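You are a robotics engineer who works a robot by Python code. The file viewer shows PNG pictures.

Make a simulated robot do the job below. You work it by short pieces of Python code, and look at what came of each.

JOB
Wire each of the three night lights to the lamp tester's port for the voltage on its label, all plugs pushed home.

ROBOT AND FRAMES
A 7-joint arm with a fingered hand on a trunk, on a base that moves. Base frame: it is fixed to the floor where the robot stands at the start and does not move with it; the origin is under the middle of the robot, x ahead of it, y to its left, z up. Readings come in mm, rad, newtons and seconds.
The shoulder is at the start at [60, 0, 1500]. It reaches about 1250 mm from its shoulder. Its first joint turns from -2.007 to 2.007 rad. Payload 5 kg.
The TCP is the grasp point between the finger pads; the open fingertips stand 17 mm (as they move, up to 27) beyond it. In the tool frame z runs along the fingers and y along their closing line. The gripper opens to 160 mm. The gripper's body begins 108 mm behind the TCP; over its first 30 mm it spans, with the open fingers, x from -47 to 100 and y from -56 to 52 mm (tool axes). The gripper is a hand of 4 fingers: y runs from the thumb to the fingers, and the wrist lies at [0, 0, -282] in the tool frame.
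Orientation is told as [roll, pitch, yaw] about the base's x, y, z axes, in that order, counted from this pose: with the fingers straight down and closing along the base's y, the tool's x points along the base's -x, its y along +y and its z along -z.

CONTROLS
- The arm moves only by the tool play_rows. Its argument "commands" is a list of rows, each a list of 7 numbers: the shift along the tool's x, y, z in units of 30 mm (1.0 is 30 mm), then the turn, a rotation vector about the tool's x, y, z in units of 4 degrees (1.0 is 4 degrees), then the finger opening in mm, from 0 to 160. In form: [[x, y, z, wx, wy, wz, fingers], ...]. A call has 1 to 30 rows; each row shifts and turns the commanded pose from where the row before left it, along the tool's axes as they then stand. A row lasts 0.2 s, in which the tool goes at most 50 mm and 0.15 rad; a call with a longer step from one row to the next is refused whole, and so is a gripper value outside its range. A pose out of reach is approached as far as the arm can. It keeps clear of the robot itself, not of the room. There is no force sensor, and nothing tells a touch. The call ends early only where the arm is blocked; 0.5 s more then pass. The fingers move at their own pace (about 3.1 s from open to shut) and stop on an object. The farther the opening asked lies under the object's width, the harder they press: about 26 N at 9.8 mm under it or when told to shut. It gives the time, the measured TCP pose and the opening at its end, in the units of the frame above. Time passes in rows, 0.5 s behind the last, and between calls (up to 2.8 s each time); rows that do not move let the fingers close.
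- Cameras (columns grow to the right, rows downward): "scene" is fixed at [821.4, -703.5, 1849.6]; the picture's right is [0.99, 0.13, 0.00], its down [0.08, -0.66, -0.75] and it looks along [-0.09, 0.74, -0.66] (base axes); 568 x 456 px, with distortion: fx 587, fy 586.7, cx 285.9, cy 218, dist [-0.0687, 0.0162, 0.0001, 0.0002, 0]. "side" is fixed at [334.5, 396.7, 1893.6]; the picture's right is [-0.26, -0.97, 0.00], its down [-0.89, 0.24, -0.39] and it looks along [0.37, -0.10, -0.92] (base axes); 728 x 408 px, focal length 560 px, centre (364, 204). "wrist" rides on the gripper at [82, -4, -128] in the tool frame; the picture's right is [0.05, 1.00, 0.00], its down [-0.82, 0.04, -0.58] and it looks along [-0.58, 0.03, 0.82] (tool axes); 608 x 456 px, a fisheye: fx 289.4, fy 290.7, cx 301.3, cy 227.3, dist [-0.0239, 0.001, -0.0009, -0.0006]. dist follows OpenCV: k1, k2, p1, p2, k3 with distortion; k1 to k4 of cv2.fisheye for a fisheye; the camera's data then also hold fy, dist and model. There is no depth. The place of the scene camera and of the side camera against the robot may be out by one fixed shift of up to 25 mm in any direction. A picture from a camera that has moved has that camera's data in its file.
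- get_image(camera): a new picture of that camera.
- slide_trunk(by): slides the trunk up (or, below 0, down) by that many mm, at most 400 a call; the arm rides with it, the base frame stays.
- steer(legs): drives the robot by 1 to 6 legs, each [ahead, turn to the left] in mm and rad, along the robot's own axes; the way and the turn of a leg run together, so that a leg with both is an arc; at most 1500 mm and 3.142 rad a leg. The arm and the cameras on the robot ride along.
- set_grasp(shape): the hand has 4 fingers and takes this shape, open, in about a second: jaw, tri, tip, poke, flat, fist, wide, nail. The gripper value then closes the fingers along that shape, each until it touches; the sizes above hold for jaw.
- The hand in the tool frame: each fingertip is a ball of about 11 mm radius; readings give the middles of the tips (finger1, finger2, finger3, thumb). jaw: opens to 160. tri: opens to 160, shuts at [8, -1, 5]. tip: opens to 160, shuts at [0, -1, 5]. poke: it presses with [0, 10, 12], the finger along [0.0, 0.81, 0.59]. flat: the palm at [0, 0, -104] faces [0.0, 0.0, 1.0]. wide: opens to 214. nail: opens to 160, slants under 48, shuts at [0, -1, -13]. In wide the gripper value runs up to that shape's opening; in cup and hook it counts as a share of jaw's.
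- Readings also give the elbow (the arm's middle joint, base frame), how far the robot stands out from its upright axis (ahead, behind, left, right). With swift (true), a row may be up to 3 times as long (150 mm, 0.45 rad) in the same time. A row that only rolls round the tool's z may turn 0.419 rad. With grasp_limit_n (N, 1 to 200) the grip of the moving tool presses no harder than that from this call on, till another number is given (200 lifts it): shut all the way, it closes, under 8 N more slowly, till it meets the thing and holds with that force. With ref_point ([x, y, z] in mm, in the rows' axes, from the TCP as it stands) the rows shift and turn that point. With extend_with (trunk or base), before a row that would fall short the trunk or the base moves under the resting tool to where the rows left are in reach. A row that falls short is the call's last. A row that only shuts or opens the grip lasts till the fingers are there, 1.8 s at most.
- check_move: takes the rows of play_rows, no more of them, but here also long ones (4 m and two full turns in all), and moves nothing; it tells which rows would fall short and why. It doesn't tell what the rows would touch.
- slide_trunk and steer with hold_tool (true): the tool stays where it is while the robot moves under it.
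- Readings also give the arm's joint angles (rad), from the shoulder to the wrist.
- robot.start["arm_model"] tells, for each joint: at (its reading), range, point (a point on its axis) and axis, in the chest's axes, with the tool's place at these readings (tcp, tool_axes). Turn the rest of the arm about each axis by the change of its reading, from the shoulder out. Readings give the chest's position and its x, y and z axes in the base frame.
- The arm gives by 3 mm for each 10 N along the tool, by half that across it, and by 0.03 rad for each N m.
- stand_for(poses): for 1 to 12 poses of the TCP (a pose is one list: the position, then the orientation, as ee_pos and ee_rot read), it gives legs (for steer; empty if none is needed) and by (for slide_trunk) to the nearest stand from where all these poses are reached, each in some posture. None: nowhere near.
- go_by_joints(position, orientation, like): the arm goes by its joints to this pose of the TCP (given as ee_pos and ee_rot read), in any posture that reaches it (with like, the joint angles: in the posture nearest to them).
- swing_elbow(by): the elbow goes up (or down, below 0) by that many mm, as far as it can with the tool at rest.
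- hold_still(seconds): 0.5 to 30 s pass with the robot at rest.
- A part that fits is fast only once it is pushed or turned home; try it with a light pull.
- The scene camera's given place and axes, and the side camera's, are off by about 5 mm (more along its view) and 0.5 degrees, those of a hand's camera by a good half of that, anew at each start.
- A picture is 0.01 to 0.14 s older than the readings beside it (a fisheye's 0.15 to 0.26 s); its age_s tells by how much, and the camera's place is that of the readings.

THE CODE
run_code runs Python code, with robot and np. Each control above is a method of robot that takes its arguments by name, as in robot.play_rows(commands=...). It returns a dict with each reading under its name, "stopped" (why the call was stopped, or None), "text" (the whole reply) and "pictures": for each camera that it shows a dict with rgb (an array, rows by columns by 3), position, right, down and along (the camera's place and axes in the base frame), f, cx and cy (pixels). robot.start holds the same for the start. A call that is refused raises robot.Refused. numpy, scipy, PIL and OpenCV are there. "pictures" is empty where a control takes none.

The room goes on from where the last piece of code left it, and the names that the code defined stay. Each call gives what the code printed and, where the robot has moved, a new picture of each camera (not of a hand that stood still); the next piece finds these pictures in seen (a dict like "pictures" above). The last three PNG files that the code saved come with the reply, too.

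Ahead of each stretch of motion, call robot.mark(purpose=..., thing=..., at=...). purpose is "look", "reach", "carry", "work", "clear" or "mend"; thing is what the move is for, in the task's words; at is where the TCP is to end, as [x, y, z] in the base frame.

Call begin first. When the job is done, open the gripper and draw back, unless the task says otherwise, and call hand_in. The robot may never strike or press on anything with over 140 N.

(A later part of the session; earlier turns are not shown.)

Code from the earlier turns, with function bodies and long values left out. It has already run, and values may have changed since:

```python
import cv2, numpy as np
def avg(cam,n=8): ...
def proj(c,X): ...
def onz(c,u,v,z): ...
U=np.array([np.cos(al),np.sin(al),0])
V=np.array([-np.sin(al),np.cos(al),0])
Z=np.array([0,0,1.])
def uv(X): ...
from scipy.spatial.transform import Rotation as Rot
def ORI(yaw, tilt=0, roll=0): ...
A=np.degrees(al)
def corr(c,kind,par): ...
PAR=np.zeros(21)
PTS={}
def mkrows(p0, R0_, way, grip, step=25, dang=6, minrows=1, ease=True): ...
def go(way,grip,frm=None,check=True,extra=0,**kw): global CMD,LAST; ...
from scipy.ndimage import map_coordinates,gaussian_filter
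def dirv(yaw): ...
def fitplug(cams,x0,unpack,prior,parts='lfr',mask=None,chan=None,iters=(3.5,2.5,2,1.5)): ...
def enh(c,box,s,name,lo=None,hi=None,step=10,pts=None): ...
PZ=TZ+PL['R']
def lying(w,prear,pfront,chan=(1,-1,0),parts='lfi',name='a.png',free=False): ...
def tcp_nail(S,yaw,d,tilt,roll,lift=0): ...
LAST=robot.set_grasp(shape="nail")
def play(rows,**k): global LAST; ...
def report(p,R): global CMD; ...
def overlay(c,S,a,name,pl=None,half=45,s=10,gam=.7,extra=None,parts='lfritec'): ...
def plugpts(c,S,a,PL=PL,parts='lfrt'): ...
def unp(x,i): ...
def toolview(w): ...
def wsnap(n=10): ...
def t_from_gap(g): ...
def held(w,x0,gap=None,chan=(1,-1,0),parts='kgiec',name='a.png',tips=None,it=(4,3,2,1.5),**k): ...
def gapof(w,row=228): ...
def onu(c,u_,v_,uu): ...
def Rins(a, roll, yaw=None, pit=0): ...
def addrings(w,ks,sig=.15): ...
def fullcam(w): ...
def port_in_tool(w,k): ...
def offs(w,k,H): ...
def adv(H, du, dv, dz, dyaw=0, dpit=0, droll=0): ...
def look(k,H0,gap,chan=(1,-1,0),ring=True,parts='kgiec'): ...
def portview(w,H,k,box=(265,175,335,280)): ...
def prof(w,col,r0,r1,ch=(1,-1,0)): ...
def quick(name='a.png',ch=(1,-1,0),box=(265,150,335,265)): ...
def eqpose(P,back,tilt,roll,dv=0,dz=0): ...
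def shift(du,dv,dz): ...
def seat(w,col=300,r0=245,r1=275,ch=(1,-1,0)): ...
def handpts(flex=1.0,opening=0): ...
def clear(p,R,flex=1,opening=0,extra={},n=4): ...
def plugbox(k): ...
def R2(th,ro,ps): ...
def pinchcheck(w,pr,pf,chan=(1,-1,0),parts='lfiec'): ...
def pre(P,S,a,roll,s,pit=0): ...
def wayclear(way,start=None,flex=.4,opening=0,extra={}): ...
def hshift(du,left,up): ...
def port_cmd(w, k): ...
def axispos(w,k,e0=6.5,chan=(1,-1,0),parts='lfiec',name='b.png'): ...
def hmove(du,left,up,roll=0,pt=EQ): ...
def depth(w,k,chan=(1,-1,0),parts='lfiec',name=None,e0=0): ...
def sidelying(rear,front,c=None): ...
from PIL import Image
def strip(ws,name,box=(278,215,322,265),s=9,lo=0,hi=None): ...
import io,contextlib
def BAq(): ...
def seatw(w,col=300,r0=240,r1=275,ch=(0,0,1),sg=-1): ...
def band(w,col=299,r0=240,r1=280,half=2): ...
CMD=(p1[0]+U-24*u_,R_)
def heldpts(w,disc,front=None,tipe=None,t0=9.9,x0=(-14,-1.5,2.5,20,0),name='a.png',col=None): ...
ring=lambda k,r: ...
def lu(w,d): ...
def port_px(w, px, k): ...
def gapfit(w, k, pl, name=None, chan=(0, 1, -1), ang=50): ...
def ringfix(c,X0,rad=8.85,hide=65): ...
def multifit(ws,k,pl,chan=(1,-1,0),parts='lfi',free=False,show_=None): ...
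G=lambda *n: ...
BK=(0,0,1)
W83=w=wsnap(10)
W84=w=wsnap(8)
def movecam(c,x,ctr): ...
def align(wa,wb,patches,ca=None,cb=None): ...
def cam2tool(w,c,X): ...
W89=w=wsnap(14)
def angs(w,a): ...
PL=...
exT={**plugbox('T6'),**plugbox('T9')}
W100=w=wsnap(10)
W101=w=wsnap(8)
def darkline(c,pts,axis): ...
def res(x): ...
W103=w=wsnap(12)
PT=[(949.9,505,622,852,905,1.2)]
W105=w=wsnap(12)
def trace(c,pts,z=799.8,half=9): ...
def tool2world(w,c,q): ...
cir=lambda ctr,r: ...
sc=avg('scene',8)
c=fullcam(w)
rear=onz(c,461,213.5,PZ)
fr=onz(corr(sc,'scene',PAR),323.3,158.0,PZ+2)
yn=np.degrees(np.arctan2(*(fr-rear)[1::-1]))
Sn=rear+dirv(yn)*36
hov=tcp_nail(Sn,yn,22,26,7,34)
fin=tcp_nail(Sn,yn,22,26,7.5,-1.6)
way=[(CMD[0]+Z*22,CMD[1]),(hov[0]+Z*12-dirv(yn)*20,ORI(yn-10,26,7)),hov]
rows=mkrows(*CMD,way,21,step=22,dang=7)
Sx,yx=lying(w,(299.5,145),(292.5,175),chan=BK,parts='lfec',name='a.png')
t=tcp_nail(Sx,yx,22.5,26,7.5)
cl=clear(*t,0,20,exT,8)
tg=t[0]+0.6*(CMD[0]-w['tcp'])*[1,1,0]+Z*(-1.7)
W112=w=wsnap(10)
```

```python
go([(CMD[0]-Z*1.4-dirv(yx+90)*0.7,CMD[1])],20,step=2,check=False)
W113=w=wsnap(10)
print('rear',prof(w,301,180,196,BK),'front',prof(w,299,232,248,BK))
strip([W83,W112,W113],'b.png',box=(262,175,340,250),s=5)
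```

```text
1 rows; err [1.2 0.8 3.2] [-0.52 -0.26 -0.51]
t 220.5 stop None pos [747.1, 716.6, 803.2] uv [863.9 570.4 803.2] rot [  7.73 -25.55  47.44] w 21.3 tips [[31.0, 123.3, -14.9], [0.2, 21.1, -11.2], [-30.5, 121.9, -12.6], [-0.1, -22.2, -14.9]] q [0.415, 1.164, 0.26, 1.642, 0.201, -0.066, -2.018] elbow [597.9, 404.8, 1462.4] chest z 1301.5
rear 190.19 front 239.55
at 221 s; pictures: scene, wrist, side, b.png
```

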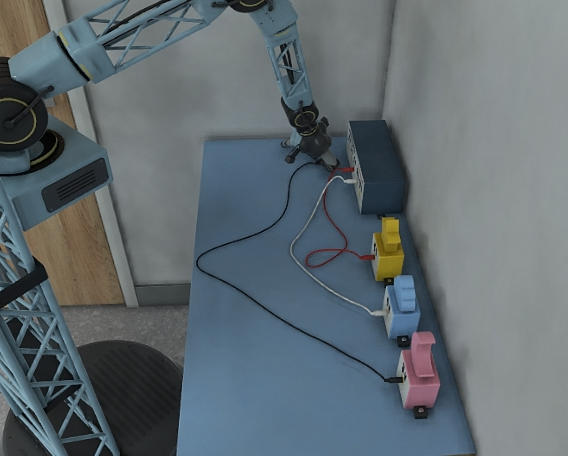

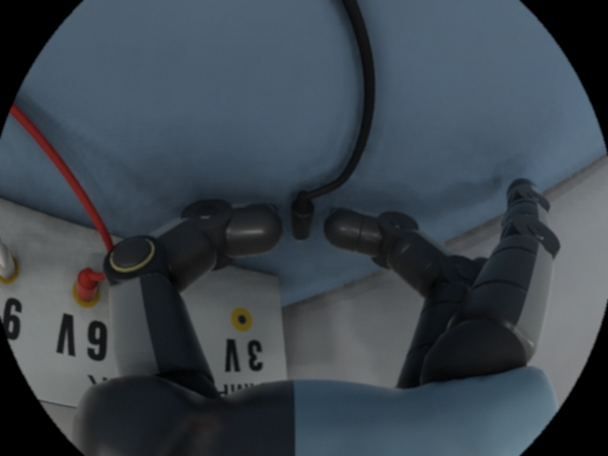

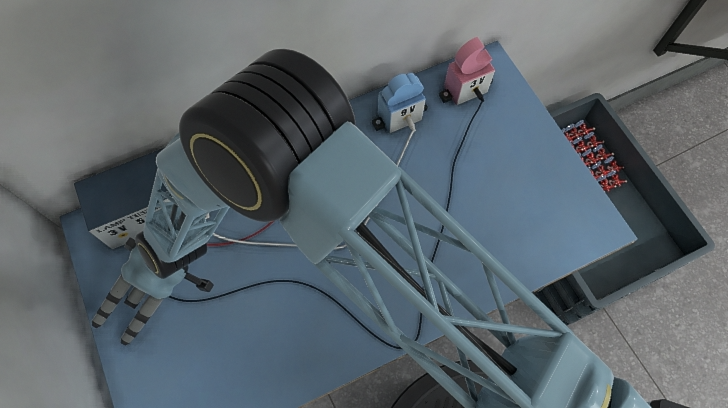

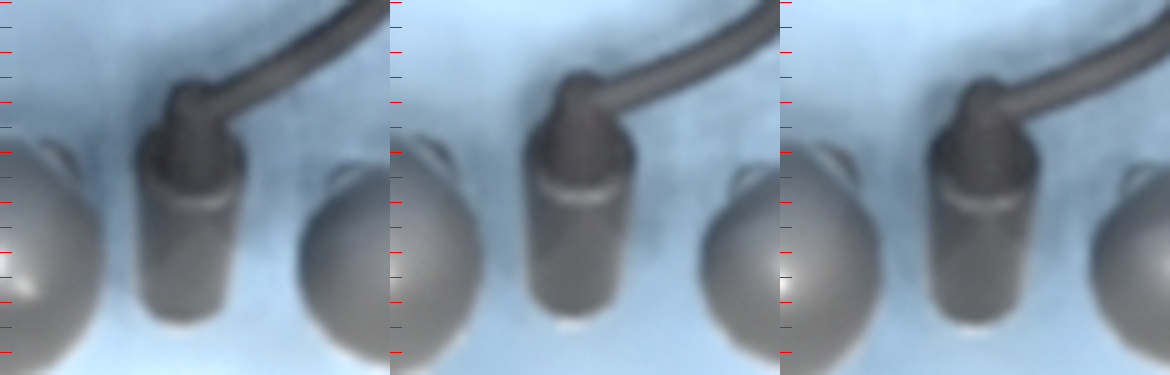

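```python
go([(CMD[0]+dirv(yx)*0.2,CMD[1])],0,minrows=3,check=False,grasp_limit_n=5)
W114=w=wsnap(8)
strip([W84,W101,W114],'b.png',box=(262,175,340,250),s=5)
if 2.5<LAST['gripper_width']<7:
    robot.mark(purpose='carry',thing="black cable's other plug to the tester's 3 V port",at=[round(float(x),1) for x in PTS['T3']-U*25])
    go([(CMD[0]+Z*40,CMD[1])],0,step=8,ease=False,check=False)
    W115=w=wsnap(12);enh(w,(265,170,335,260),9,'a.png',lo=5,hi=110)
```

```text
3 rows; err [1.9 1.9 2.2] [-0.17  0.12 -0.14]
t 222.5 stop None pos [747.9, 717.8, 802.2] uv [864.9 571.4 802.2] rot [  8.31 -25.55  47.56] w 5.8 tips [[29.6, 111.9, -4.9], [-0.4, 11.0, -12.4], [-30.2, 106.7, -1.7], [0.3, -17.1, -14.9]] q [0.426, 1.168, 0.271, 1.639, 0.194, -0.061, -2.019] elbow [603.6, 400.5, 1458.0] chest z 1301.5
5 rows; err [1.5 2.1 0.9] [-0.2   0.01 -0.14]
t 223.9 stop None pos [747.5, 718.0, 840.9] uv [864.5 571.7 840.9] rot [  8.19 -25.61  47.61] w 4.6 tips [[29.8, 108.8, -3.3], [-0.4, 11.0, -12.4], [-29.8, 108.8, -2.7], [-0.3, -17.2, -13.8]] q [0.419, 1.096, 0.262, 1.681, 0.194, -0.037, -1.995] elbow [590.4, 397.0, 1491.9] chest z 1301.5
at 224 s; pictures: scene, wrist, side, b.png, a.png
```

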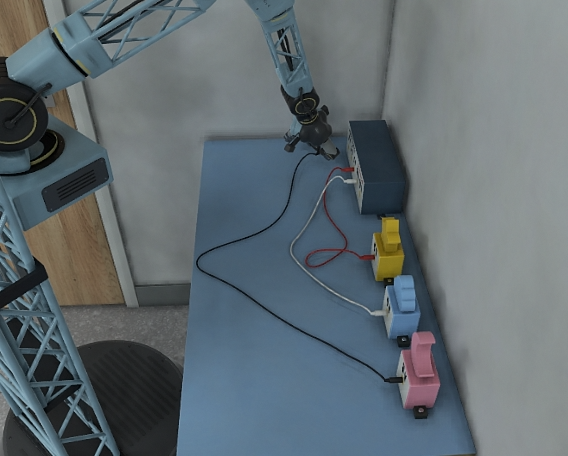

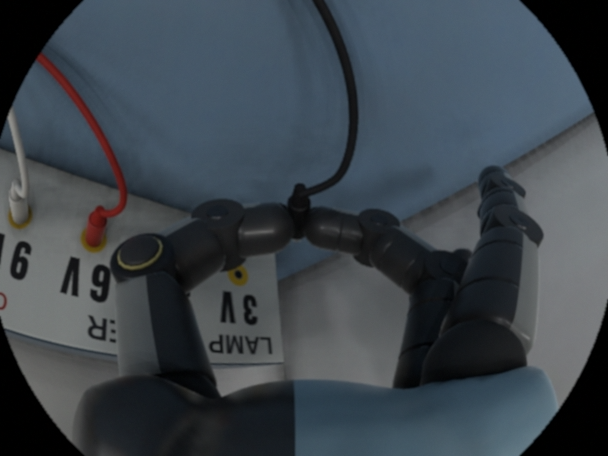

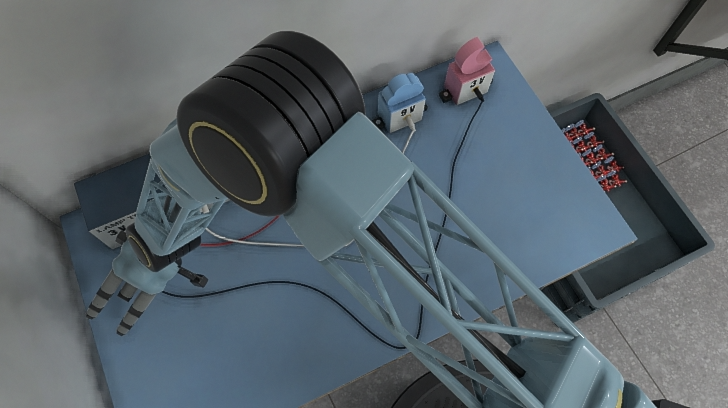

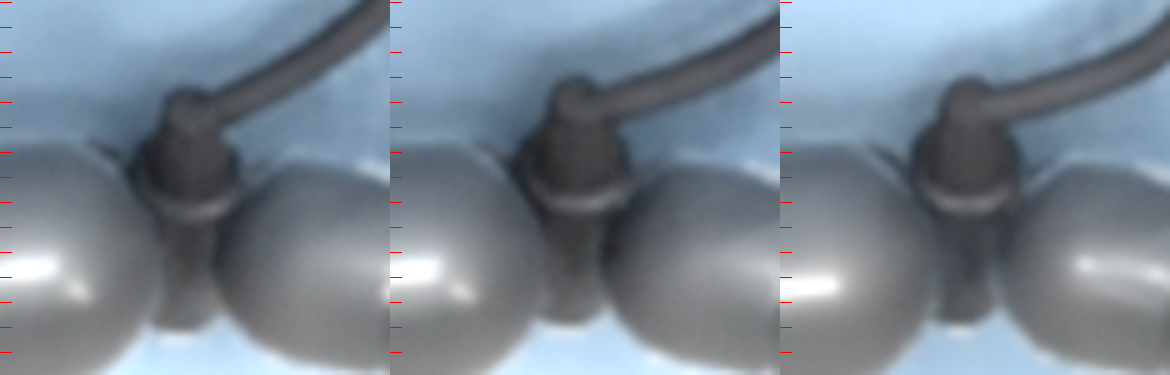

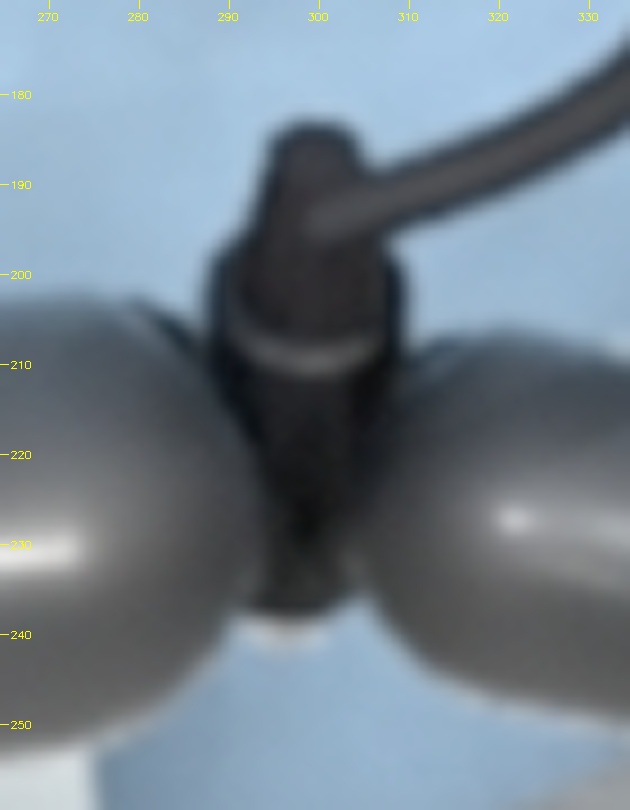

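```python
H115=heldpts(w,(299.4,187.0),238.0,242.0,col=(9,296.3),name=None)
x,S,a=H115;a=np.array([a[0],0.0,a[2]]);a/=np.linalg.norm(a)
tgt=pre(PTS['T3'],S,a,25,18)
way=[(tgt[0]-U*24-V*6+Z*6,ORI(A+10,22,20)),tgt]
print(wayclear(way,flex=1,extra=exT),wayclear(way,flex=.3,extra=exT))
go(way,0,step=14,dang=5.5,check=False,extra=1,grasp_limit_n=12)
W116=w=wsnap(12);enh(w,(260,170,340,285),8,'b.png',lo=5,hi=130)
addrings(w,['T3','T5']);BAq()
```

```text
held [-12.66  -1.93   2.66  20.38   0.08] res [-0.  -0.   0.1 -0.3  0.3  0.   0. ] d 17.2 tip [-21.3  -1.9   5.9]
[(26.6, 'f1', 'table'), (20.2, 'f3', 'tester')] [(25.1, 'f3', 'wall'), (18.1, 'f1', 'wall')]
11 rows; err [ 1.7  2.6 -1. ] [-0.25 -0.12  0.07]
t 226.6 stop None pos [790.8, 744.8, 840.4] uv [912.  590.3 840.4] rot [ 26.18 -18.51   1.6 ] w 1.2 tips [[29.7, 95.9, 3.8], [-0.3, 10.8, -10.8], [-30.2, 95.9, 4.1], [0.0, -16.2, -14.5]] q [0.466, 1.155, 0.335, 1.597, 0.623, -0.126, -1.744] elbow [608.6, 382.8, 1466.0] chest z 1301.7
T3 [293.07 253.26] [0.41 0.51 8.75]
T5 [210.88 281.59] [0.49 0.35 8.93]
at 227 s; pictures: scene, wrist, side, b.png
```

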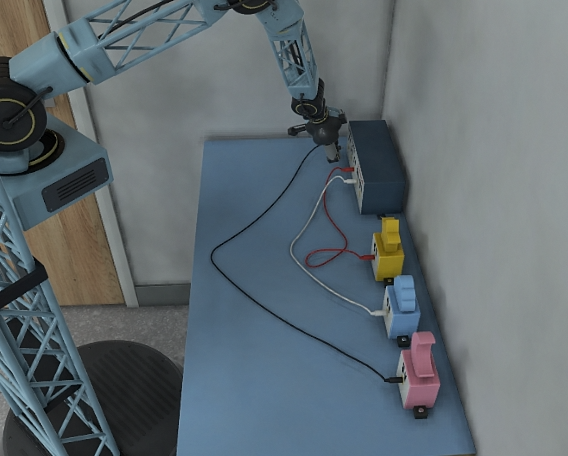

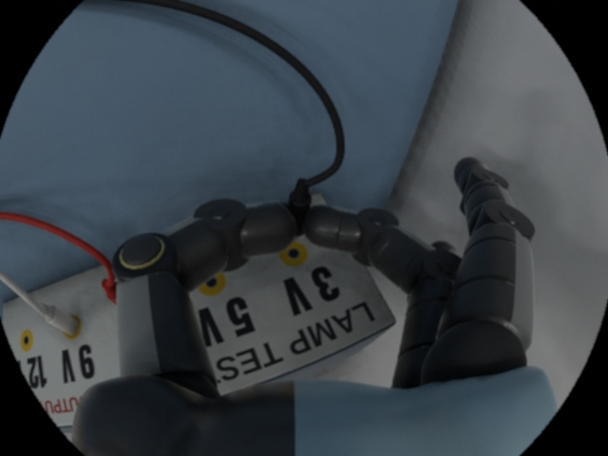

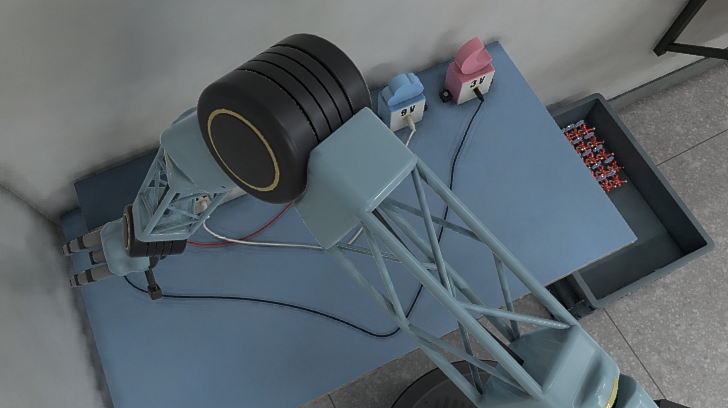

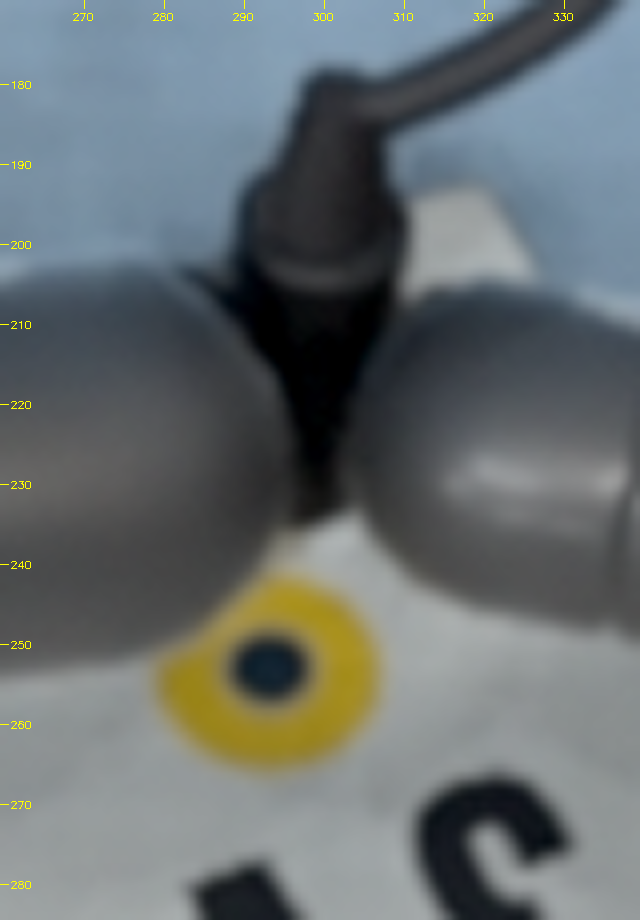

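```python
w=W116b=wsnap(24);enh(w,(280,170,322,250),12,'b.png',lo=0,hi=110)
print(prof(w,300,170,186,BK),prof(W116,300,170,186,BK))
def held2(w,x0,parts='kiec',front=None,t0=9.9,name='a.png',chan=BK):
    c=toolview(w);bm=np.array([0,-3.0,-12.6])
    ax=lambda th,ps:np.array([-np.cos(np.radians(th))*np.cos(np.radians(ps)),np.sin(np.radians(ps)),np.sin(np.radians(th))*np.cos(np.radians(ps))])
    un=lambda x:(x[:3],ax(x[3],x[4]),PL)
    def pr(x):
        S,a,_=un(x);dn=np.array([a[2],0,-a[0]]);r=[((S-bm)@dn-t0)/.05]
        if front is not None:
            q=proj(c,plugpts(c,S,a,PL,'f')[0]);r+=[np.min(np.linalg.norm(np.array([np.interp(np.linspace(0,8,200),range(9),q[:,k]) for k in(0,1)]).T-f_,axis=1))/.25 for f_ in front]
        return r
    x,sd,ED,rms=fitplug([c],x0,un,pr,parts=parts,chan=chan,iters=(3,2,1.5));S,a,_=un(x)
    print('held',x.round(2),'sd',sd.round(2),'d',round((S-bm)@a,1),'tip',(S+a*PL['l']).round(1))
    if name: overlay(c,S,a,name,half=40,s=11,parts='lfitec')
    return x,S,a
H116=heldpts(w,(301.0,181.9),235.3,239.6,col=(9,294.5),name='a.png')
angs(w,H116[2]);lu(w,offs(W116,'T3',H116))
```

```text
178.07 178.07
held [-9.86 -2.74  1.33 19.24 -2.12] res [-0.  -0.1  0.1 -0.6  0.6  0.1 -0.7] d 13.9 tip [-18.5  -3.1   4.4]
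plug points left -2.0 up 1.3
port - tip (u,v,z): [18.53 -0.71  0.74]  plug yaw err -2.3 pitch 0.3
du 18.53 left -0.34 up 0.97
at 227 s; pictures: b.png, a.png
```

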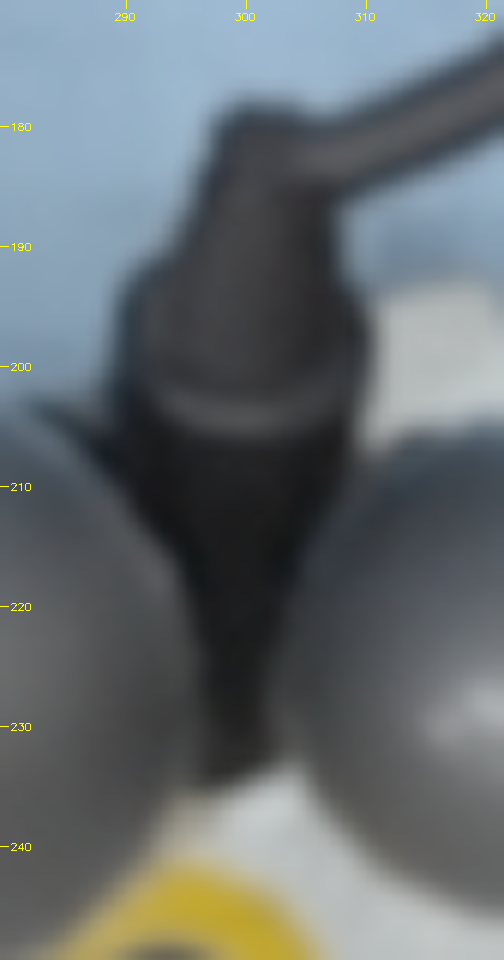

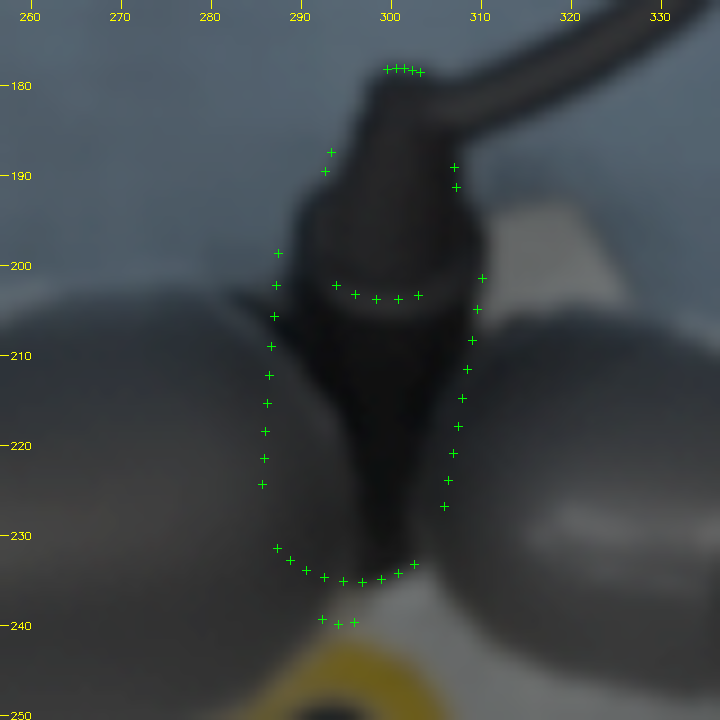

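```python
H116=heldpts(w,(301.6,181.9),235.3,239.6,col=(9,294.4),t0=10.2,name=None)
x,S,a=H116;angs(w,a)
Pt=port_in_tool(W116,'T3');T=S+a*PL['l']
b=W116['R']@a;rv=np.cross(b,U);Rn=Rot.from_rotvec(rv).as_matrix()@CMD[1]
Pc=CMD[0]+W116['R']@Pt
pn=Pc-U*4.0+Z*.2-(Rot.from_rotvec(rv).as_matrix()@W116['R'])@T
print(uv(CMD[0]),uv(pn),np.degrees(rv).round(1),clear(pn+U*6+(W116['tcp']-CMD[0]),Rn,1,0,exT,3),clear(pn+U*6+(W116['tcp']-CMD[0]),Rn,0,7,exT,3))
go([(pn,Rn)],0,step=5,extra=1,check=False)
W117=w=wsnap(16);enh(w,(265,170,335,270),9,'b.png',lo=0,hi=120)
print(prof(w,300,170,186,BK))
cb=align(W116,W117,PT)
lu(w,w['R']@(cam2tool(w,cb,PTS['T3'])-T))
strip([W89,W105,W117],'a.png',box=(278,220,322,270))
```

```text
held [-10.13  -2.73   1.69  19.01  -2.56] res [-0.  -0.1  0.1 -0.7  0.7  0.1 -0.9] d 14.2 tip [-18.8  -3.1   4.7]
plug points left -2.4 up 1.5
[909.9 588.  841.4] [923.8 586.3 842.7] [-0.1  0.4  2.8] [(8.5, 'f3', 'tester'), (8.5, 'th', 'tester'), (10.7, 'f2', 'tester')] [(8.3, 'th', 'tester'), (10.9, 'f2', 'tester'), (13.2, 'f1', 'wall')]
4 rows; err [ 2.2  2.5 -1.6] [-0.09 -0.07 -0.35]
t 227.6 stop None pos [805.4, 745.5, 841.1] uv [926.5 588.3 841.1] rot [ 26.3  -18.11   3.95] w 1.2 tips [[30.6, 97.0, 2.9], [-0.3, 10.8, -10.8], [-30.2, 95.9, 4.1], [0.0, -16.2, -14.5]] q [0.469, 1.161, 0.318, 1.553, 0.604, -0.058, -1.759] elbow [612.6, 382.7, 1463.6] chest z 1301.7
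178.1
align [-3.93 -0.5   1.3  -0.14  0.1  -0.14] sd [0.12 0.06 0.07 0.06 0.14 0.14] rms 0.7
du 7.4 left 0.33 up -0.94
at 228 s; pictures: scene, wrist, side, b.png, a.png
```

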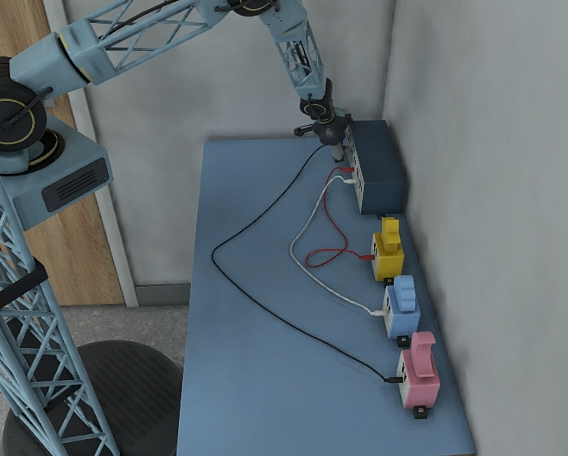

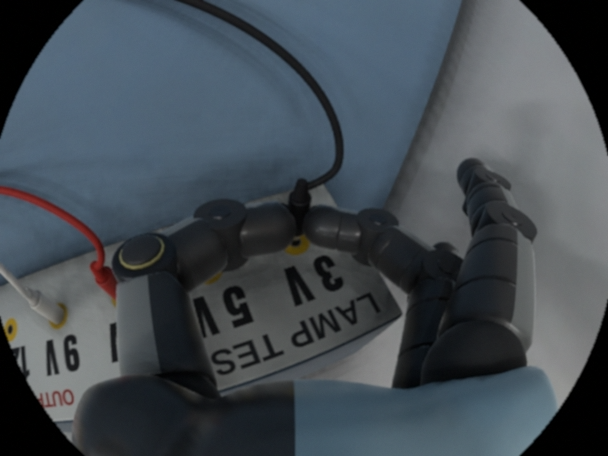

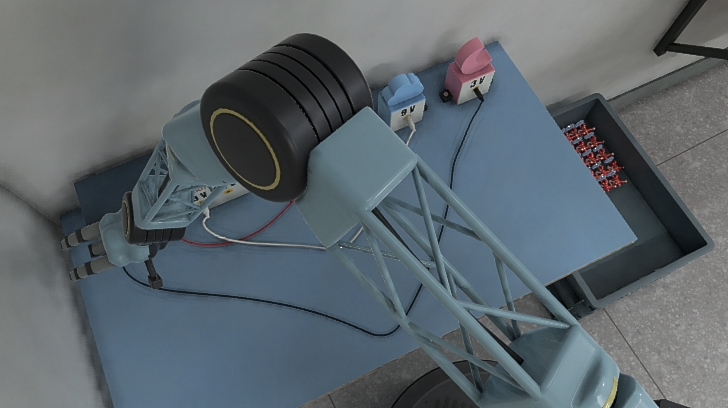

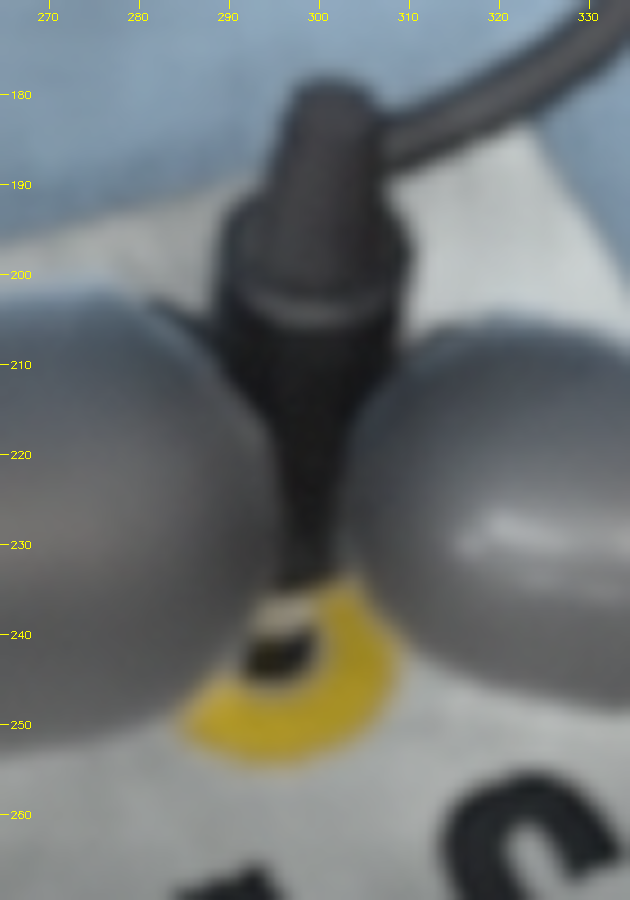

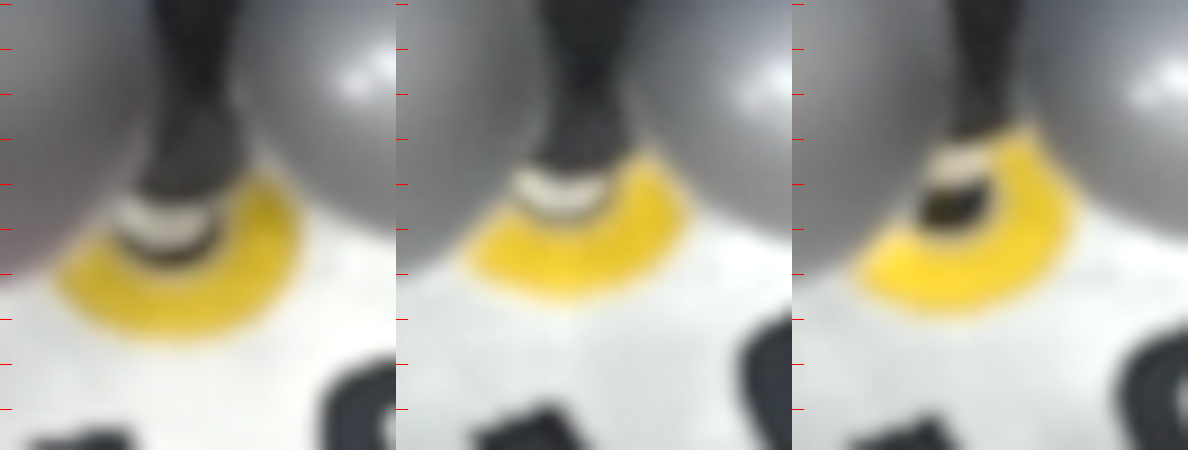

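```python
def meas(w,T=T):
    out=[]
    with contextlib.redirect_stdout(io.StringIO()):
        for ref in (W116,W103):
            cb=align(ref,w,PT);out.append(lu(w,w['R']@(cam2tool(w,cb,PTS['T3'])-T)))
    out=np.array(out);print('du,left,up',out.round(2).tolist(),'rear',prof(w,300,166,186,BK));return out.mean(0)
m=meas(W117)
go([hshift(4.0,0,-0.4)],0,step=1.6,ease=False,extra=1,check=False)
W118=w=wsnap(16);m=meas(w)
strip([W89,W117,W118],'a.png',box=(278,220,322,270))
```

```text
du,left,up [[7.4, 0.33, -0.94], [7.48, 0.33, -1.0]] rear 178.1
4 rows; err [ 1.4  2.2 -0.5] [-0.15 -0.02  0.2 ]
t 228.8 stop None pos [808.5, 746.1, 841.8] uv [929.6 588.4 841.8] rot [ 26.24 -18.05   4.53] w 0.0 tips [[30.2, 95.1, 3.7], [-0.1, 5.7, -13.3], [-29.6, 94.7, 5.1], [-0.1, -12.4, -15.5]] q [0.471, 1.166, 0.316, 1.543, 0.597, -0.045, -1.763] elbow [614.3, 381.0, 1463.5] chest z 1301.7
du,left,up [[0.93, -0.04, -0.24], [1.22, -0.05, -0.31]] rear 181.93
at 229 s; pictures: scene, wrist, side, a.png
```

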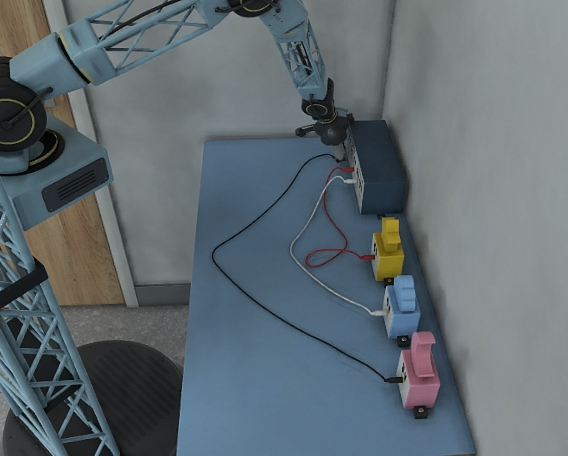

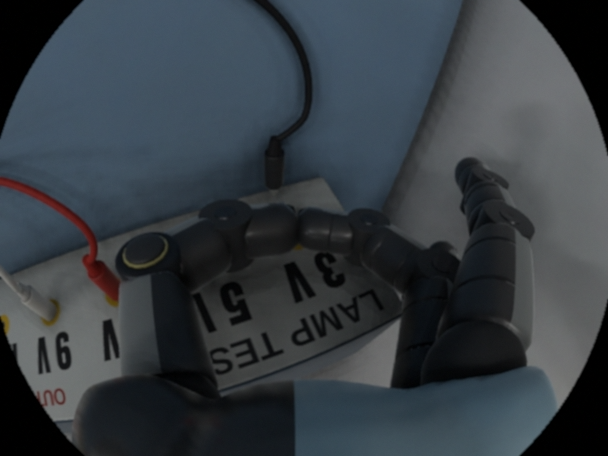

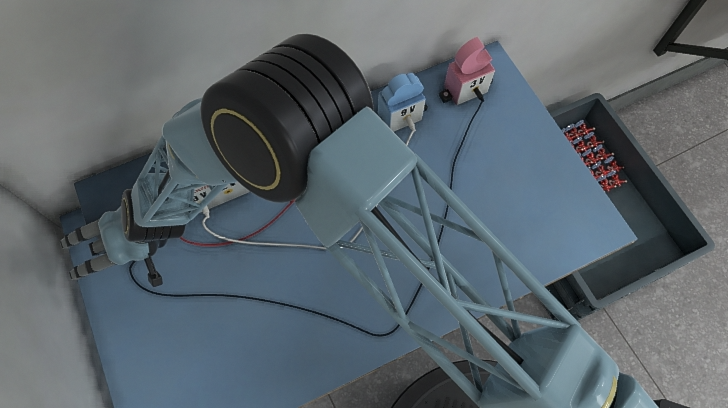

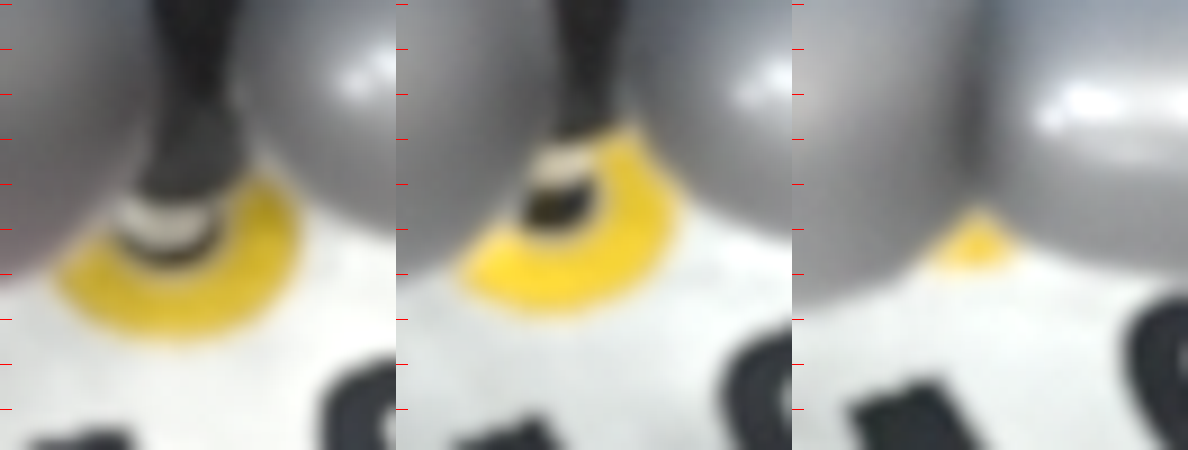

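```python
enh(w,(240,100,330,205),8,'b.png',lo=5,hi=130)
with contextlib.redirect_stdout(io.StringIO()): cb=align(W116,w,PT)
Sx,yx=lying(w,(274.5,153),(274,182),chan=BK,parts='lfec',name='a.png')
print(yx-A,uv(Sx),uv(Sx+dirv(yx)*9.2),uv(Sx-dirv(yx)*36))
px,CB=trace(cb,[(290,131),(303,119),(308,100),(306,78),(298,53),(286,30),(270,10)])
print(np.array([uv(p) for p in CB]))
for n in (69,70,71,72,73,85,86,87,88,89,90,91,102,103,104,105,115,116,117):
    w_=globals()['W%d'%n];f=gaussian_filter(w_['flt'][224:231].mean(0).mean(1),.5)
    print(n,w_['tips'][1],w_['tips'][3],end=' | ')
```

```text
shoulder [821.95 746.61  10.21   5.59  25.75] sd [0.14 0.13 0.42 0.05 0.19] rms 0.93 uv [942.9 586.4 803.9]
-0.15733153431162883 [942.9 586.4 803.9] [952.1 586.4 803.9] [906.9 586.5 803.9]
[[906.5 597.3 799.8]
 [899.3 604.6 799.8]
 [887.  606.6 799.8]
 [872.8 604.7 799.8]
 [857.5 599.3 799.8]
 [844.7 591.5 799.8]
 [834.5 582.9 799.8]]
69 [-0.1, 10.6, -12.0] [0.4, -17.5, -13.8] | 70 [-0.2, 10.6, -10.9] [0.4, -17.5, -13.8] | 71 [-0.2, 10.6, -10.9] [0.1, -16.2, -14.3] | 72 [-0.2, 10.6, -10.9] [0.1, -16.2, -14.3] | 73 [-0.1, 9.8, -12.4] [0.2, -16.9, -12.9] | 85 [0.2, 11.2, -11.5] [0.4, -16.8, -13.9] | 86 [0.1, 10.9, -10.9] [0.6, -16.3, -13.4] | 87 [0.2, 10.8, -9.9] [0.6, -16.3, -13.4] | 88 [0.2, 10.8, -9.9] [0.6, -16.3, -13.4] | 89 [-0.2, 10.7, -11.2] [0.6, -16.3, -13.4] | 90 [-0.2, 10.7, -11.2] [-0.5, -16.8, -13.6] | 91 [-0.2, 10.7, -11.2] [-0.5, -16.8, -13.6] | 102 [0.4, 10.5, -11.5] [0.1, -17.4, -13.8] | 103 [0.4, 10.5, -11.5] [-0.3, -15.8, -13.7] | 104 [0.4, 10.5, -11.5] [-0.3, -15.8, -13.7] | 105 [0.4, 10.5, -11.5] [-0.3, -15.8, -13.7] | 115 [-0.4, 11.0, -12.4] [-0.3, -17.2, -13.8] | 116 [-0.3, 10.8, -10.8] [0.0, -16.2, -14.5] | 117 [-0.3, 10.8, -10.8] [0.0, -16.2, -14.5] |
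at 229 s; pictures: b.png, a.png
```

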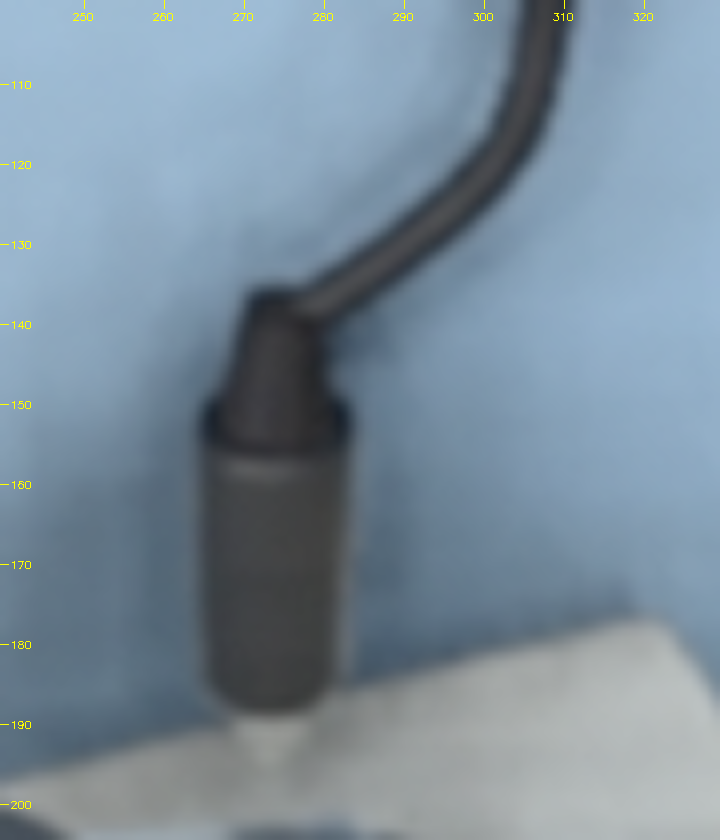

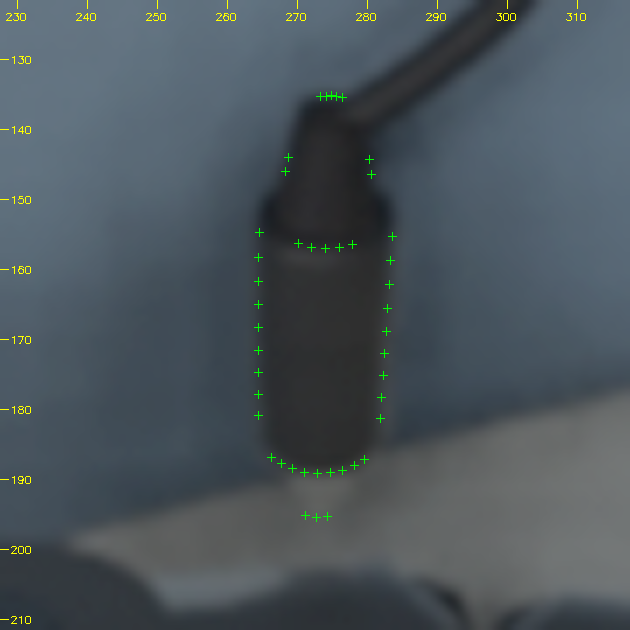

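```python
c0=corr(w,'wrist',PAR)
Sb=onz(cb,*proj(c0,Sx),PZ);print(uv(Sb))
for dy in (0,2,4):
    for roll in (7.5,9):
        t=tcp_nail(Sb,A+dy,23,26,roll,-2.0)
        print(dy,roll,[c_ for c_ in clear(*t,0,18,exT,9) if c_[2]!='table'][:5])
# where the side wall meets the floor, for its direction
sc=avg('scene',8);sd=avg('side',8)
Image.fromarray((np.clip(sd['flt']/sd['flt'].max()*1.6,0,1)**.6*255).astype(np.uint8)[150:408,0:260]).resize((1040,1032),Image.BICUBIC).save('a.png')
```

```text
[942.4 586.4 803.9]
0 7.5 [(0.1, 'f1', 'wall'), (3.5, 'f3', 'wall'), (18.4, 'th', 'tester'), (19.3, 'f2', 'tester'), (21.2, 'th', 'pT6')]
0 9 [(0.5, 'f1', 'wall'), (4.6, 'f3', 'wall'), (18.4, 'th', 'tester'), (19.3, 'f2', 'tester'), (20.3, 'th', 'pT6')]
2 7.5 [(1.9, 'f1', 'wall'), (3.5, 'f3', 'wall'), (17.5, 'th', 'tester'), (19.2, 'th', 'pT6'), (20.0, 'f2', 'tester')]
2 9 [(2.3, 'f1', 'wall'), (4.5, 'f3', 'wall'), (17.5, 'th', 'tester'), (18.3, 'th', 'pT6'), (20.0, 'f2', 'tester')]
4 7.5 [(3.6, 'f3', 'wall'), (3.9, 'f1', 'wall'), (16.6, 'th', 'tester'), (17.4, 'th', 'pT6'), (20.1, 'palm', 'tester')]
4 9 [(4.3, 'f1', 'wall'), (4.7, 'f3', 'wall'), (16.5, 'th', 'pT6'), (16.6, 'th', 'tester'), (20.0, 'palm', 'tester')]
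at 229 s; pictures: a.png
```

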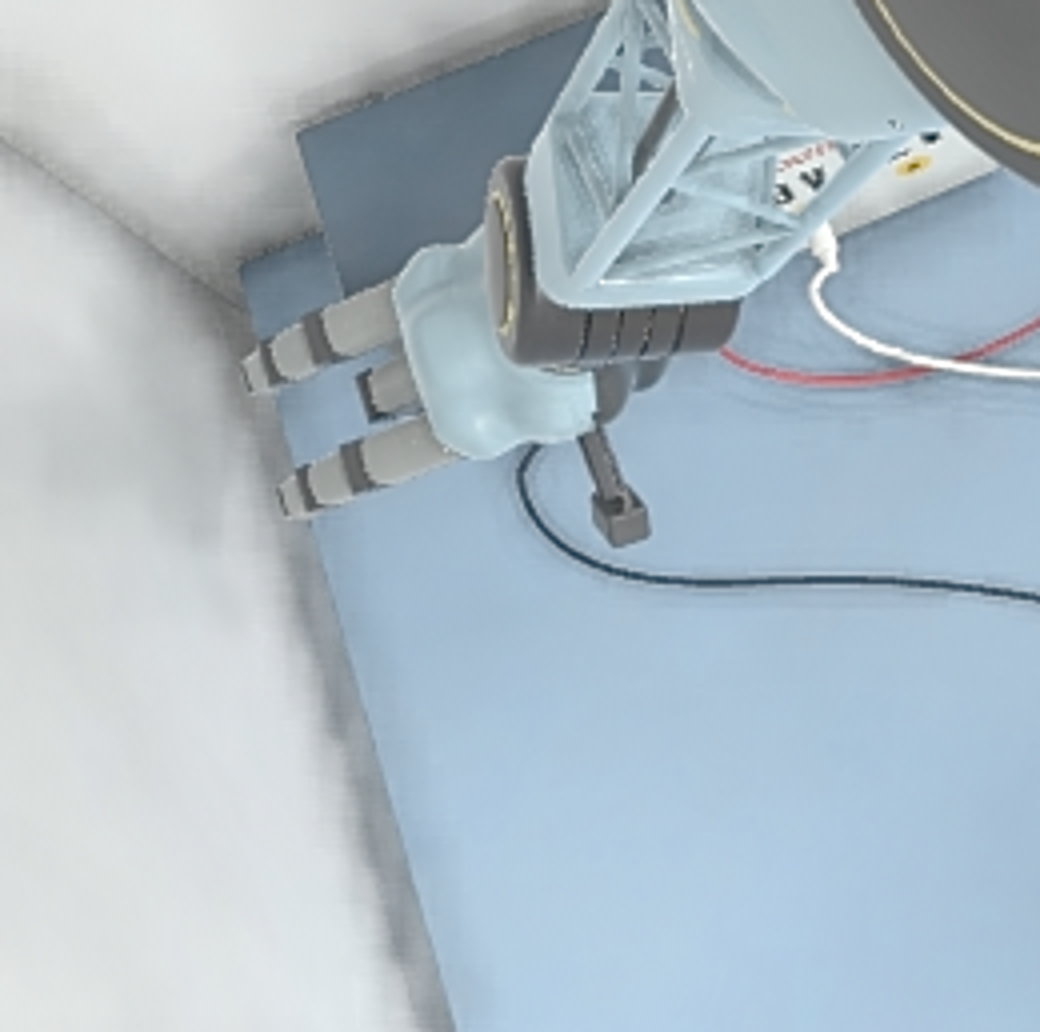

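```python
off=(CMD[0]-tool2world(w,cb,np.zeros(3)));print('cmd - true',uv(off))
off=np.array([*off[:2],0])*0.6
fin=tcp_nail(Sb,A+4,23,26,8,-2.0)
hov=(fin[0]+Z*24-V*3-U*1+off,ORI(A+4,26,10))
way=[(CMD[0]-U*8-V*3,ORI(A+3,23,20)),hov]
print(wayclear([(p-off,R) for p,R in way],start=(CMD[0]-off,CMD[1]),flex=0,opening=18,extra=exT),wayclear([(p-off,R) for p,R in way],start=(CMD[0]-off,CMD[1]),flex=1,opening=0,extra=exT))
robot.mark(purpose='mend',thing="pick up the fallen black plug again",at=[round(float(x),1) for x in fin[0]])
go(way,18,step=8,dang=4,check=False,extra=1,grasp_limit_n=5)
W119=w=wsnap(12);enh(w,(255,135,345,245),7,'b.png',lo=5,hi=130)
```

```text
cmd - true [-1.7 -1.8  0.3]
[(11.7, 'th', 'pT6'), (7.7, 'f1', 'wall')] [(9.3, 'f3', 'tester'), (16.0, 'f1', 'table')]
6 rows; err [ 0.7  3.  -1.2] [ 0.12 -0.01  0.15]
t 230.3 stop None pos [803.7, 742.3, 824.1] uv [924.2 585.5 824.1] rot [ 11.23 -25.61   9.63] w 17.5 tips [[30.0, 123.7, -14.1], [-0.4, 18.9, -12.1], [-30.1, 123.2, -15.8], [-0.1, -22.1, -14.2]] q [0.049, 1.161, -0.154, 1.518, 0.771, 0.002, -1.655] elbow [494.2, 518.5, 1462.7] chest z 1301.7
at 230 s; pictures: scene, wrist, side, b.png
```

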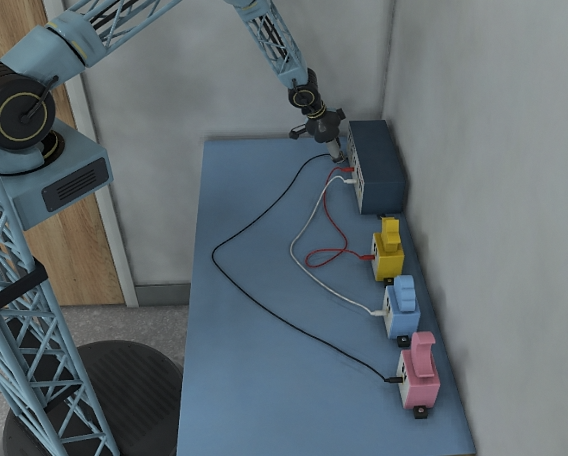

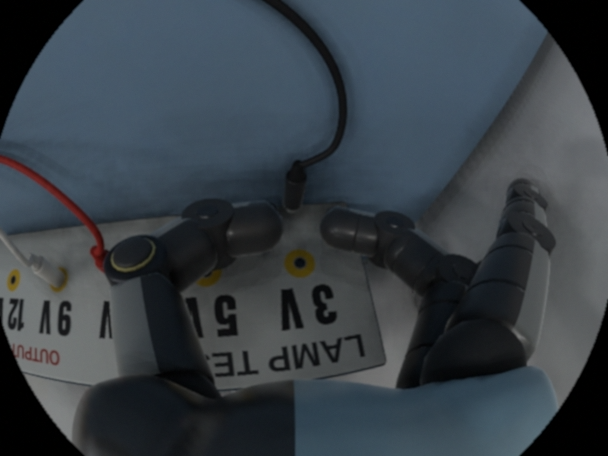

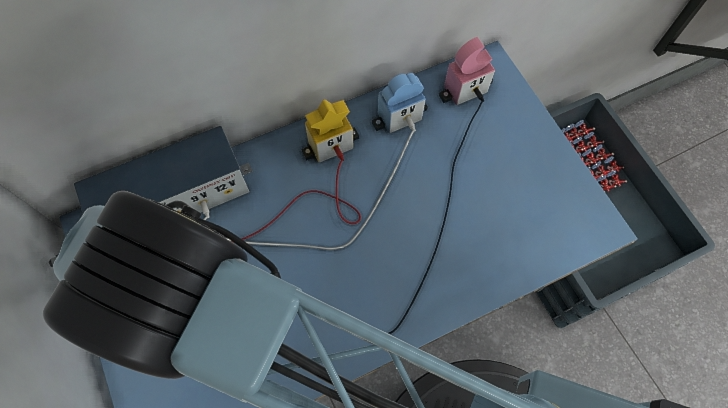

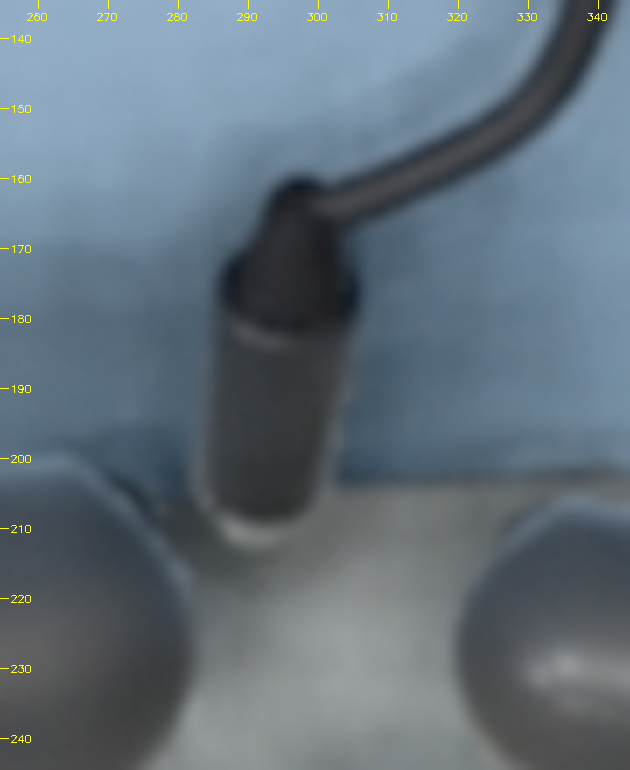

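```python
Sx,yx=lying(w,(296,175),(292,203),chan=BK,parts='lfec',name='a.png')
addrings(w,['T3']);BAq();print('true tcp',uv(tool2world(w,fullcam(w),np.zeros(3))),'read',uv(w['tcp']),'cmd',uv(CMD[0]))
t=tcp_nail(Sx,A+3.5,23.3,26,8);print(yx-A,t[0]-w['tcp'],CMD[0]-w['tcp'])
tg=t[0]+(CMD[0]-w['tcp'])*[1,1,0]+Z*(-2.2)+V*0.5
print(uv(tg))
go([(tg+Z*10,t[1]),(tg,t[1])],18,step=7,dang=4,check=False)
W120=w=wsnap(10)
print('rear',prof(w,301,180,198,BK),'front',prof(w,298,232,246,(1,1,1)))
strip([W83,W113,W120],'b.png',box=(262,175,340,250),s=5)
```

```text
shoulder [822.2  745.48  10.9    5.45  25.85] sd [0.18 0.13 0.37 0.07 0.22] rms 1.22 uv [943.  585.3 803.9]
T3 [299.24 262.74] [-0.66 -0.48  8.82]
true tcp [924.5 586.4 824.5] read [924.4 585.9 824.1] cmd [923.  582.7 825.3]
0.5310953429798673 [  0.91666981   0.05284554 -20.86723785] [-0.84494133 -3.39024157  1.13276215]
[923.9 583.1 801.1]
4 rows; err [1.7 1.2 1.8] [-0.19 -0.15 -0.01]
t 231.6 stop None pos [805.5, 741.1, 802.9] uv [925.8 584.  802.9] rot [  8.65 -25.84  10.08] w 17.8 tips [[30.0, 123.7, -14.1], [-0.4, 18.9, -12.1], [-30.1, 123.2, -15.8], [0.8, -21.4, -14.9]] q [-0.021, 1.215, -0.246, 1.475, 0.796, 0.038, -1.606] elbow [474.6, 541.7, 1437.6] chest z 1301.8
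rear 196.84 front 237.87
at 232 s; pictures: scene, wrist, side, a.png, b.png
```

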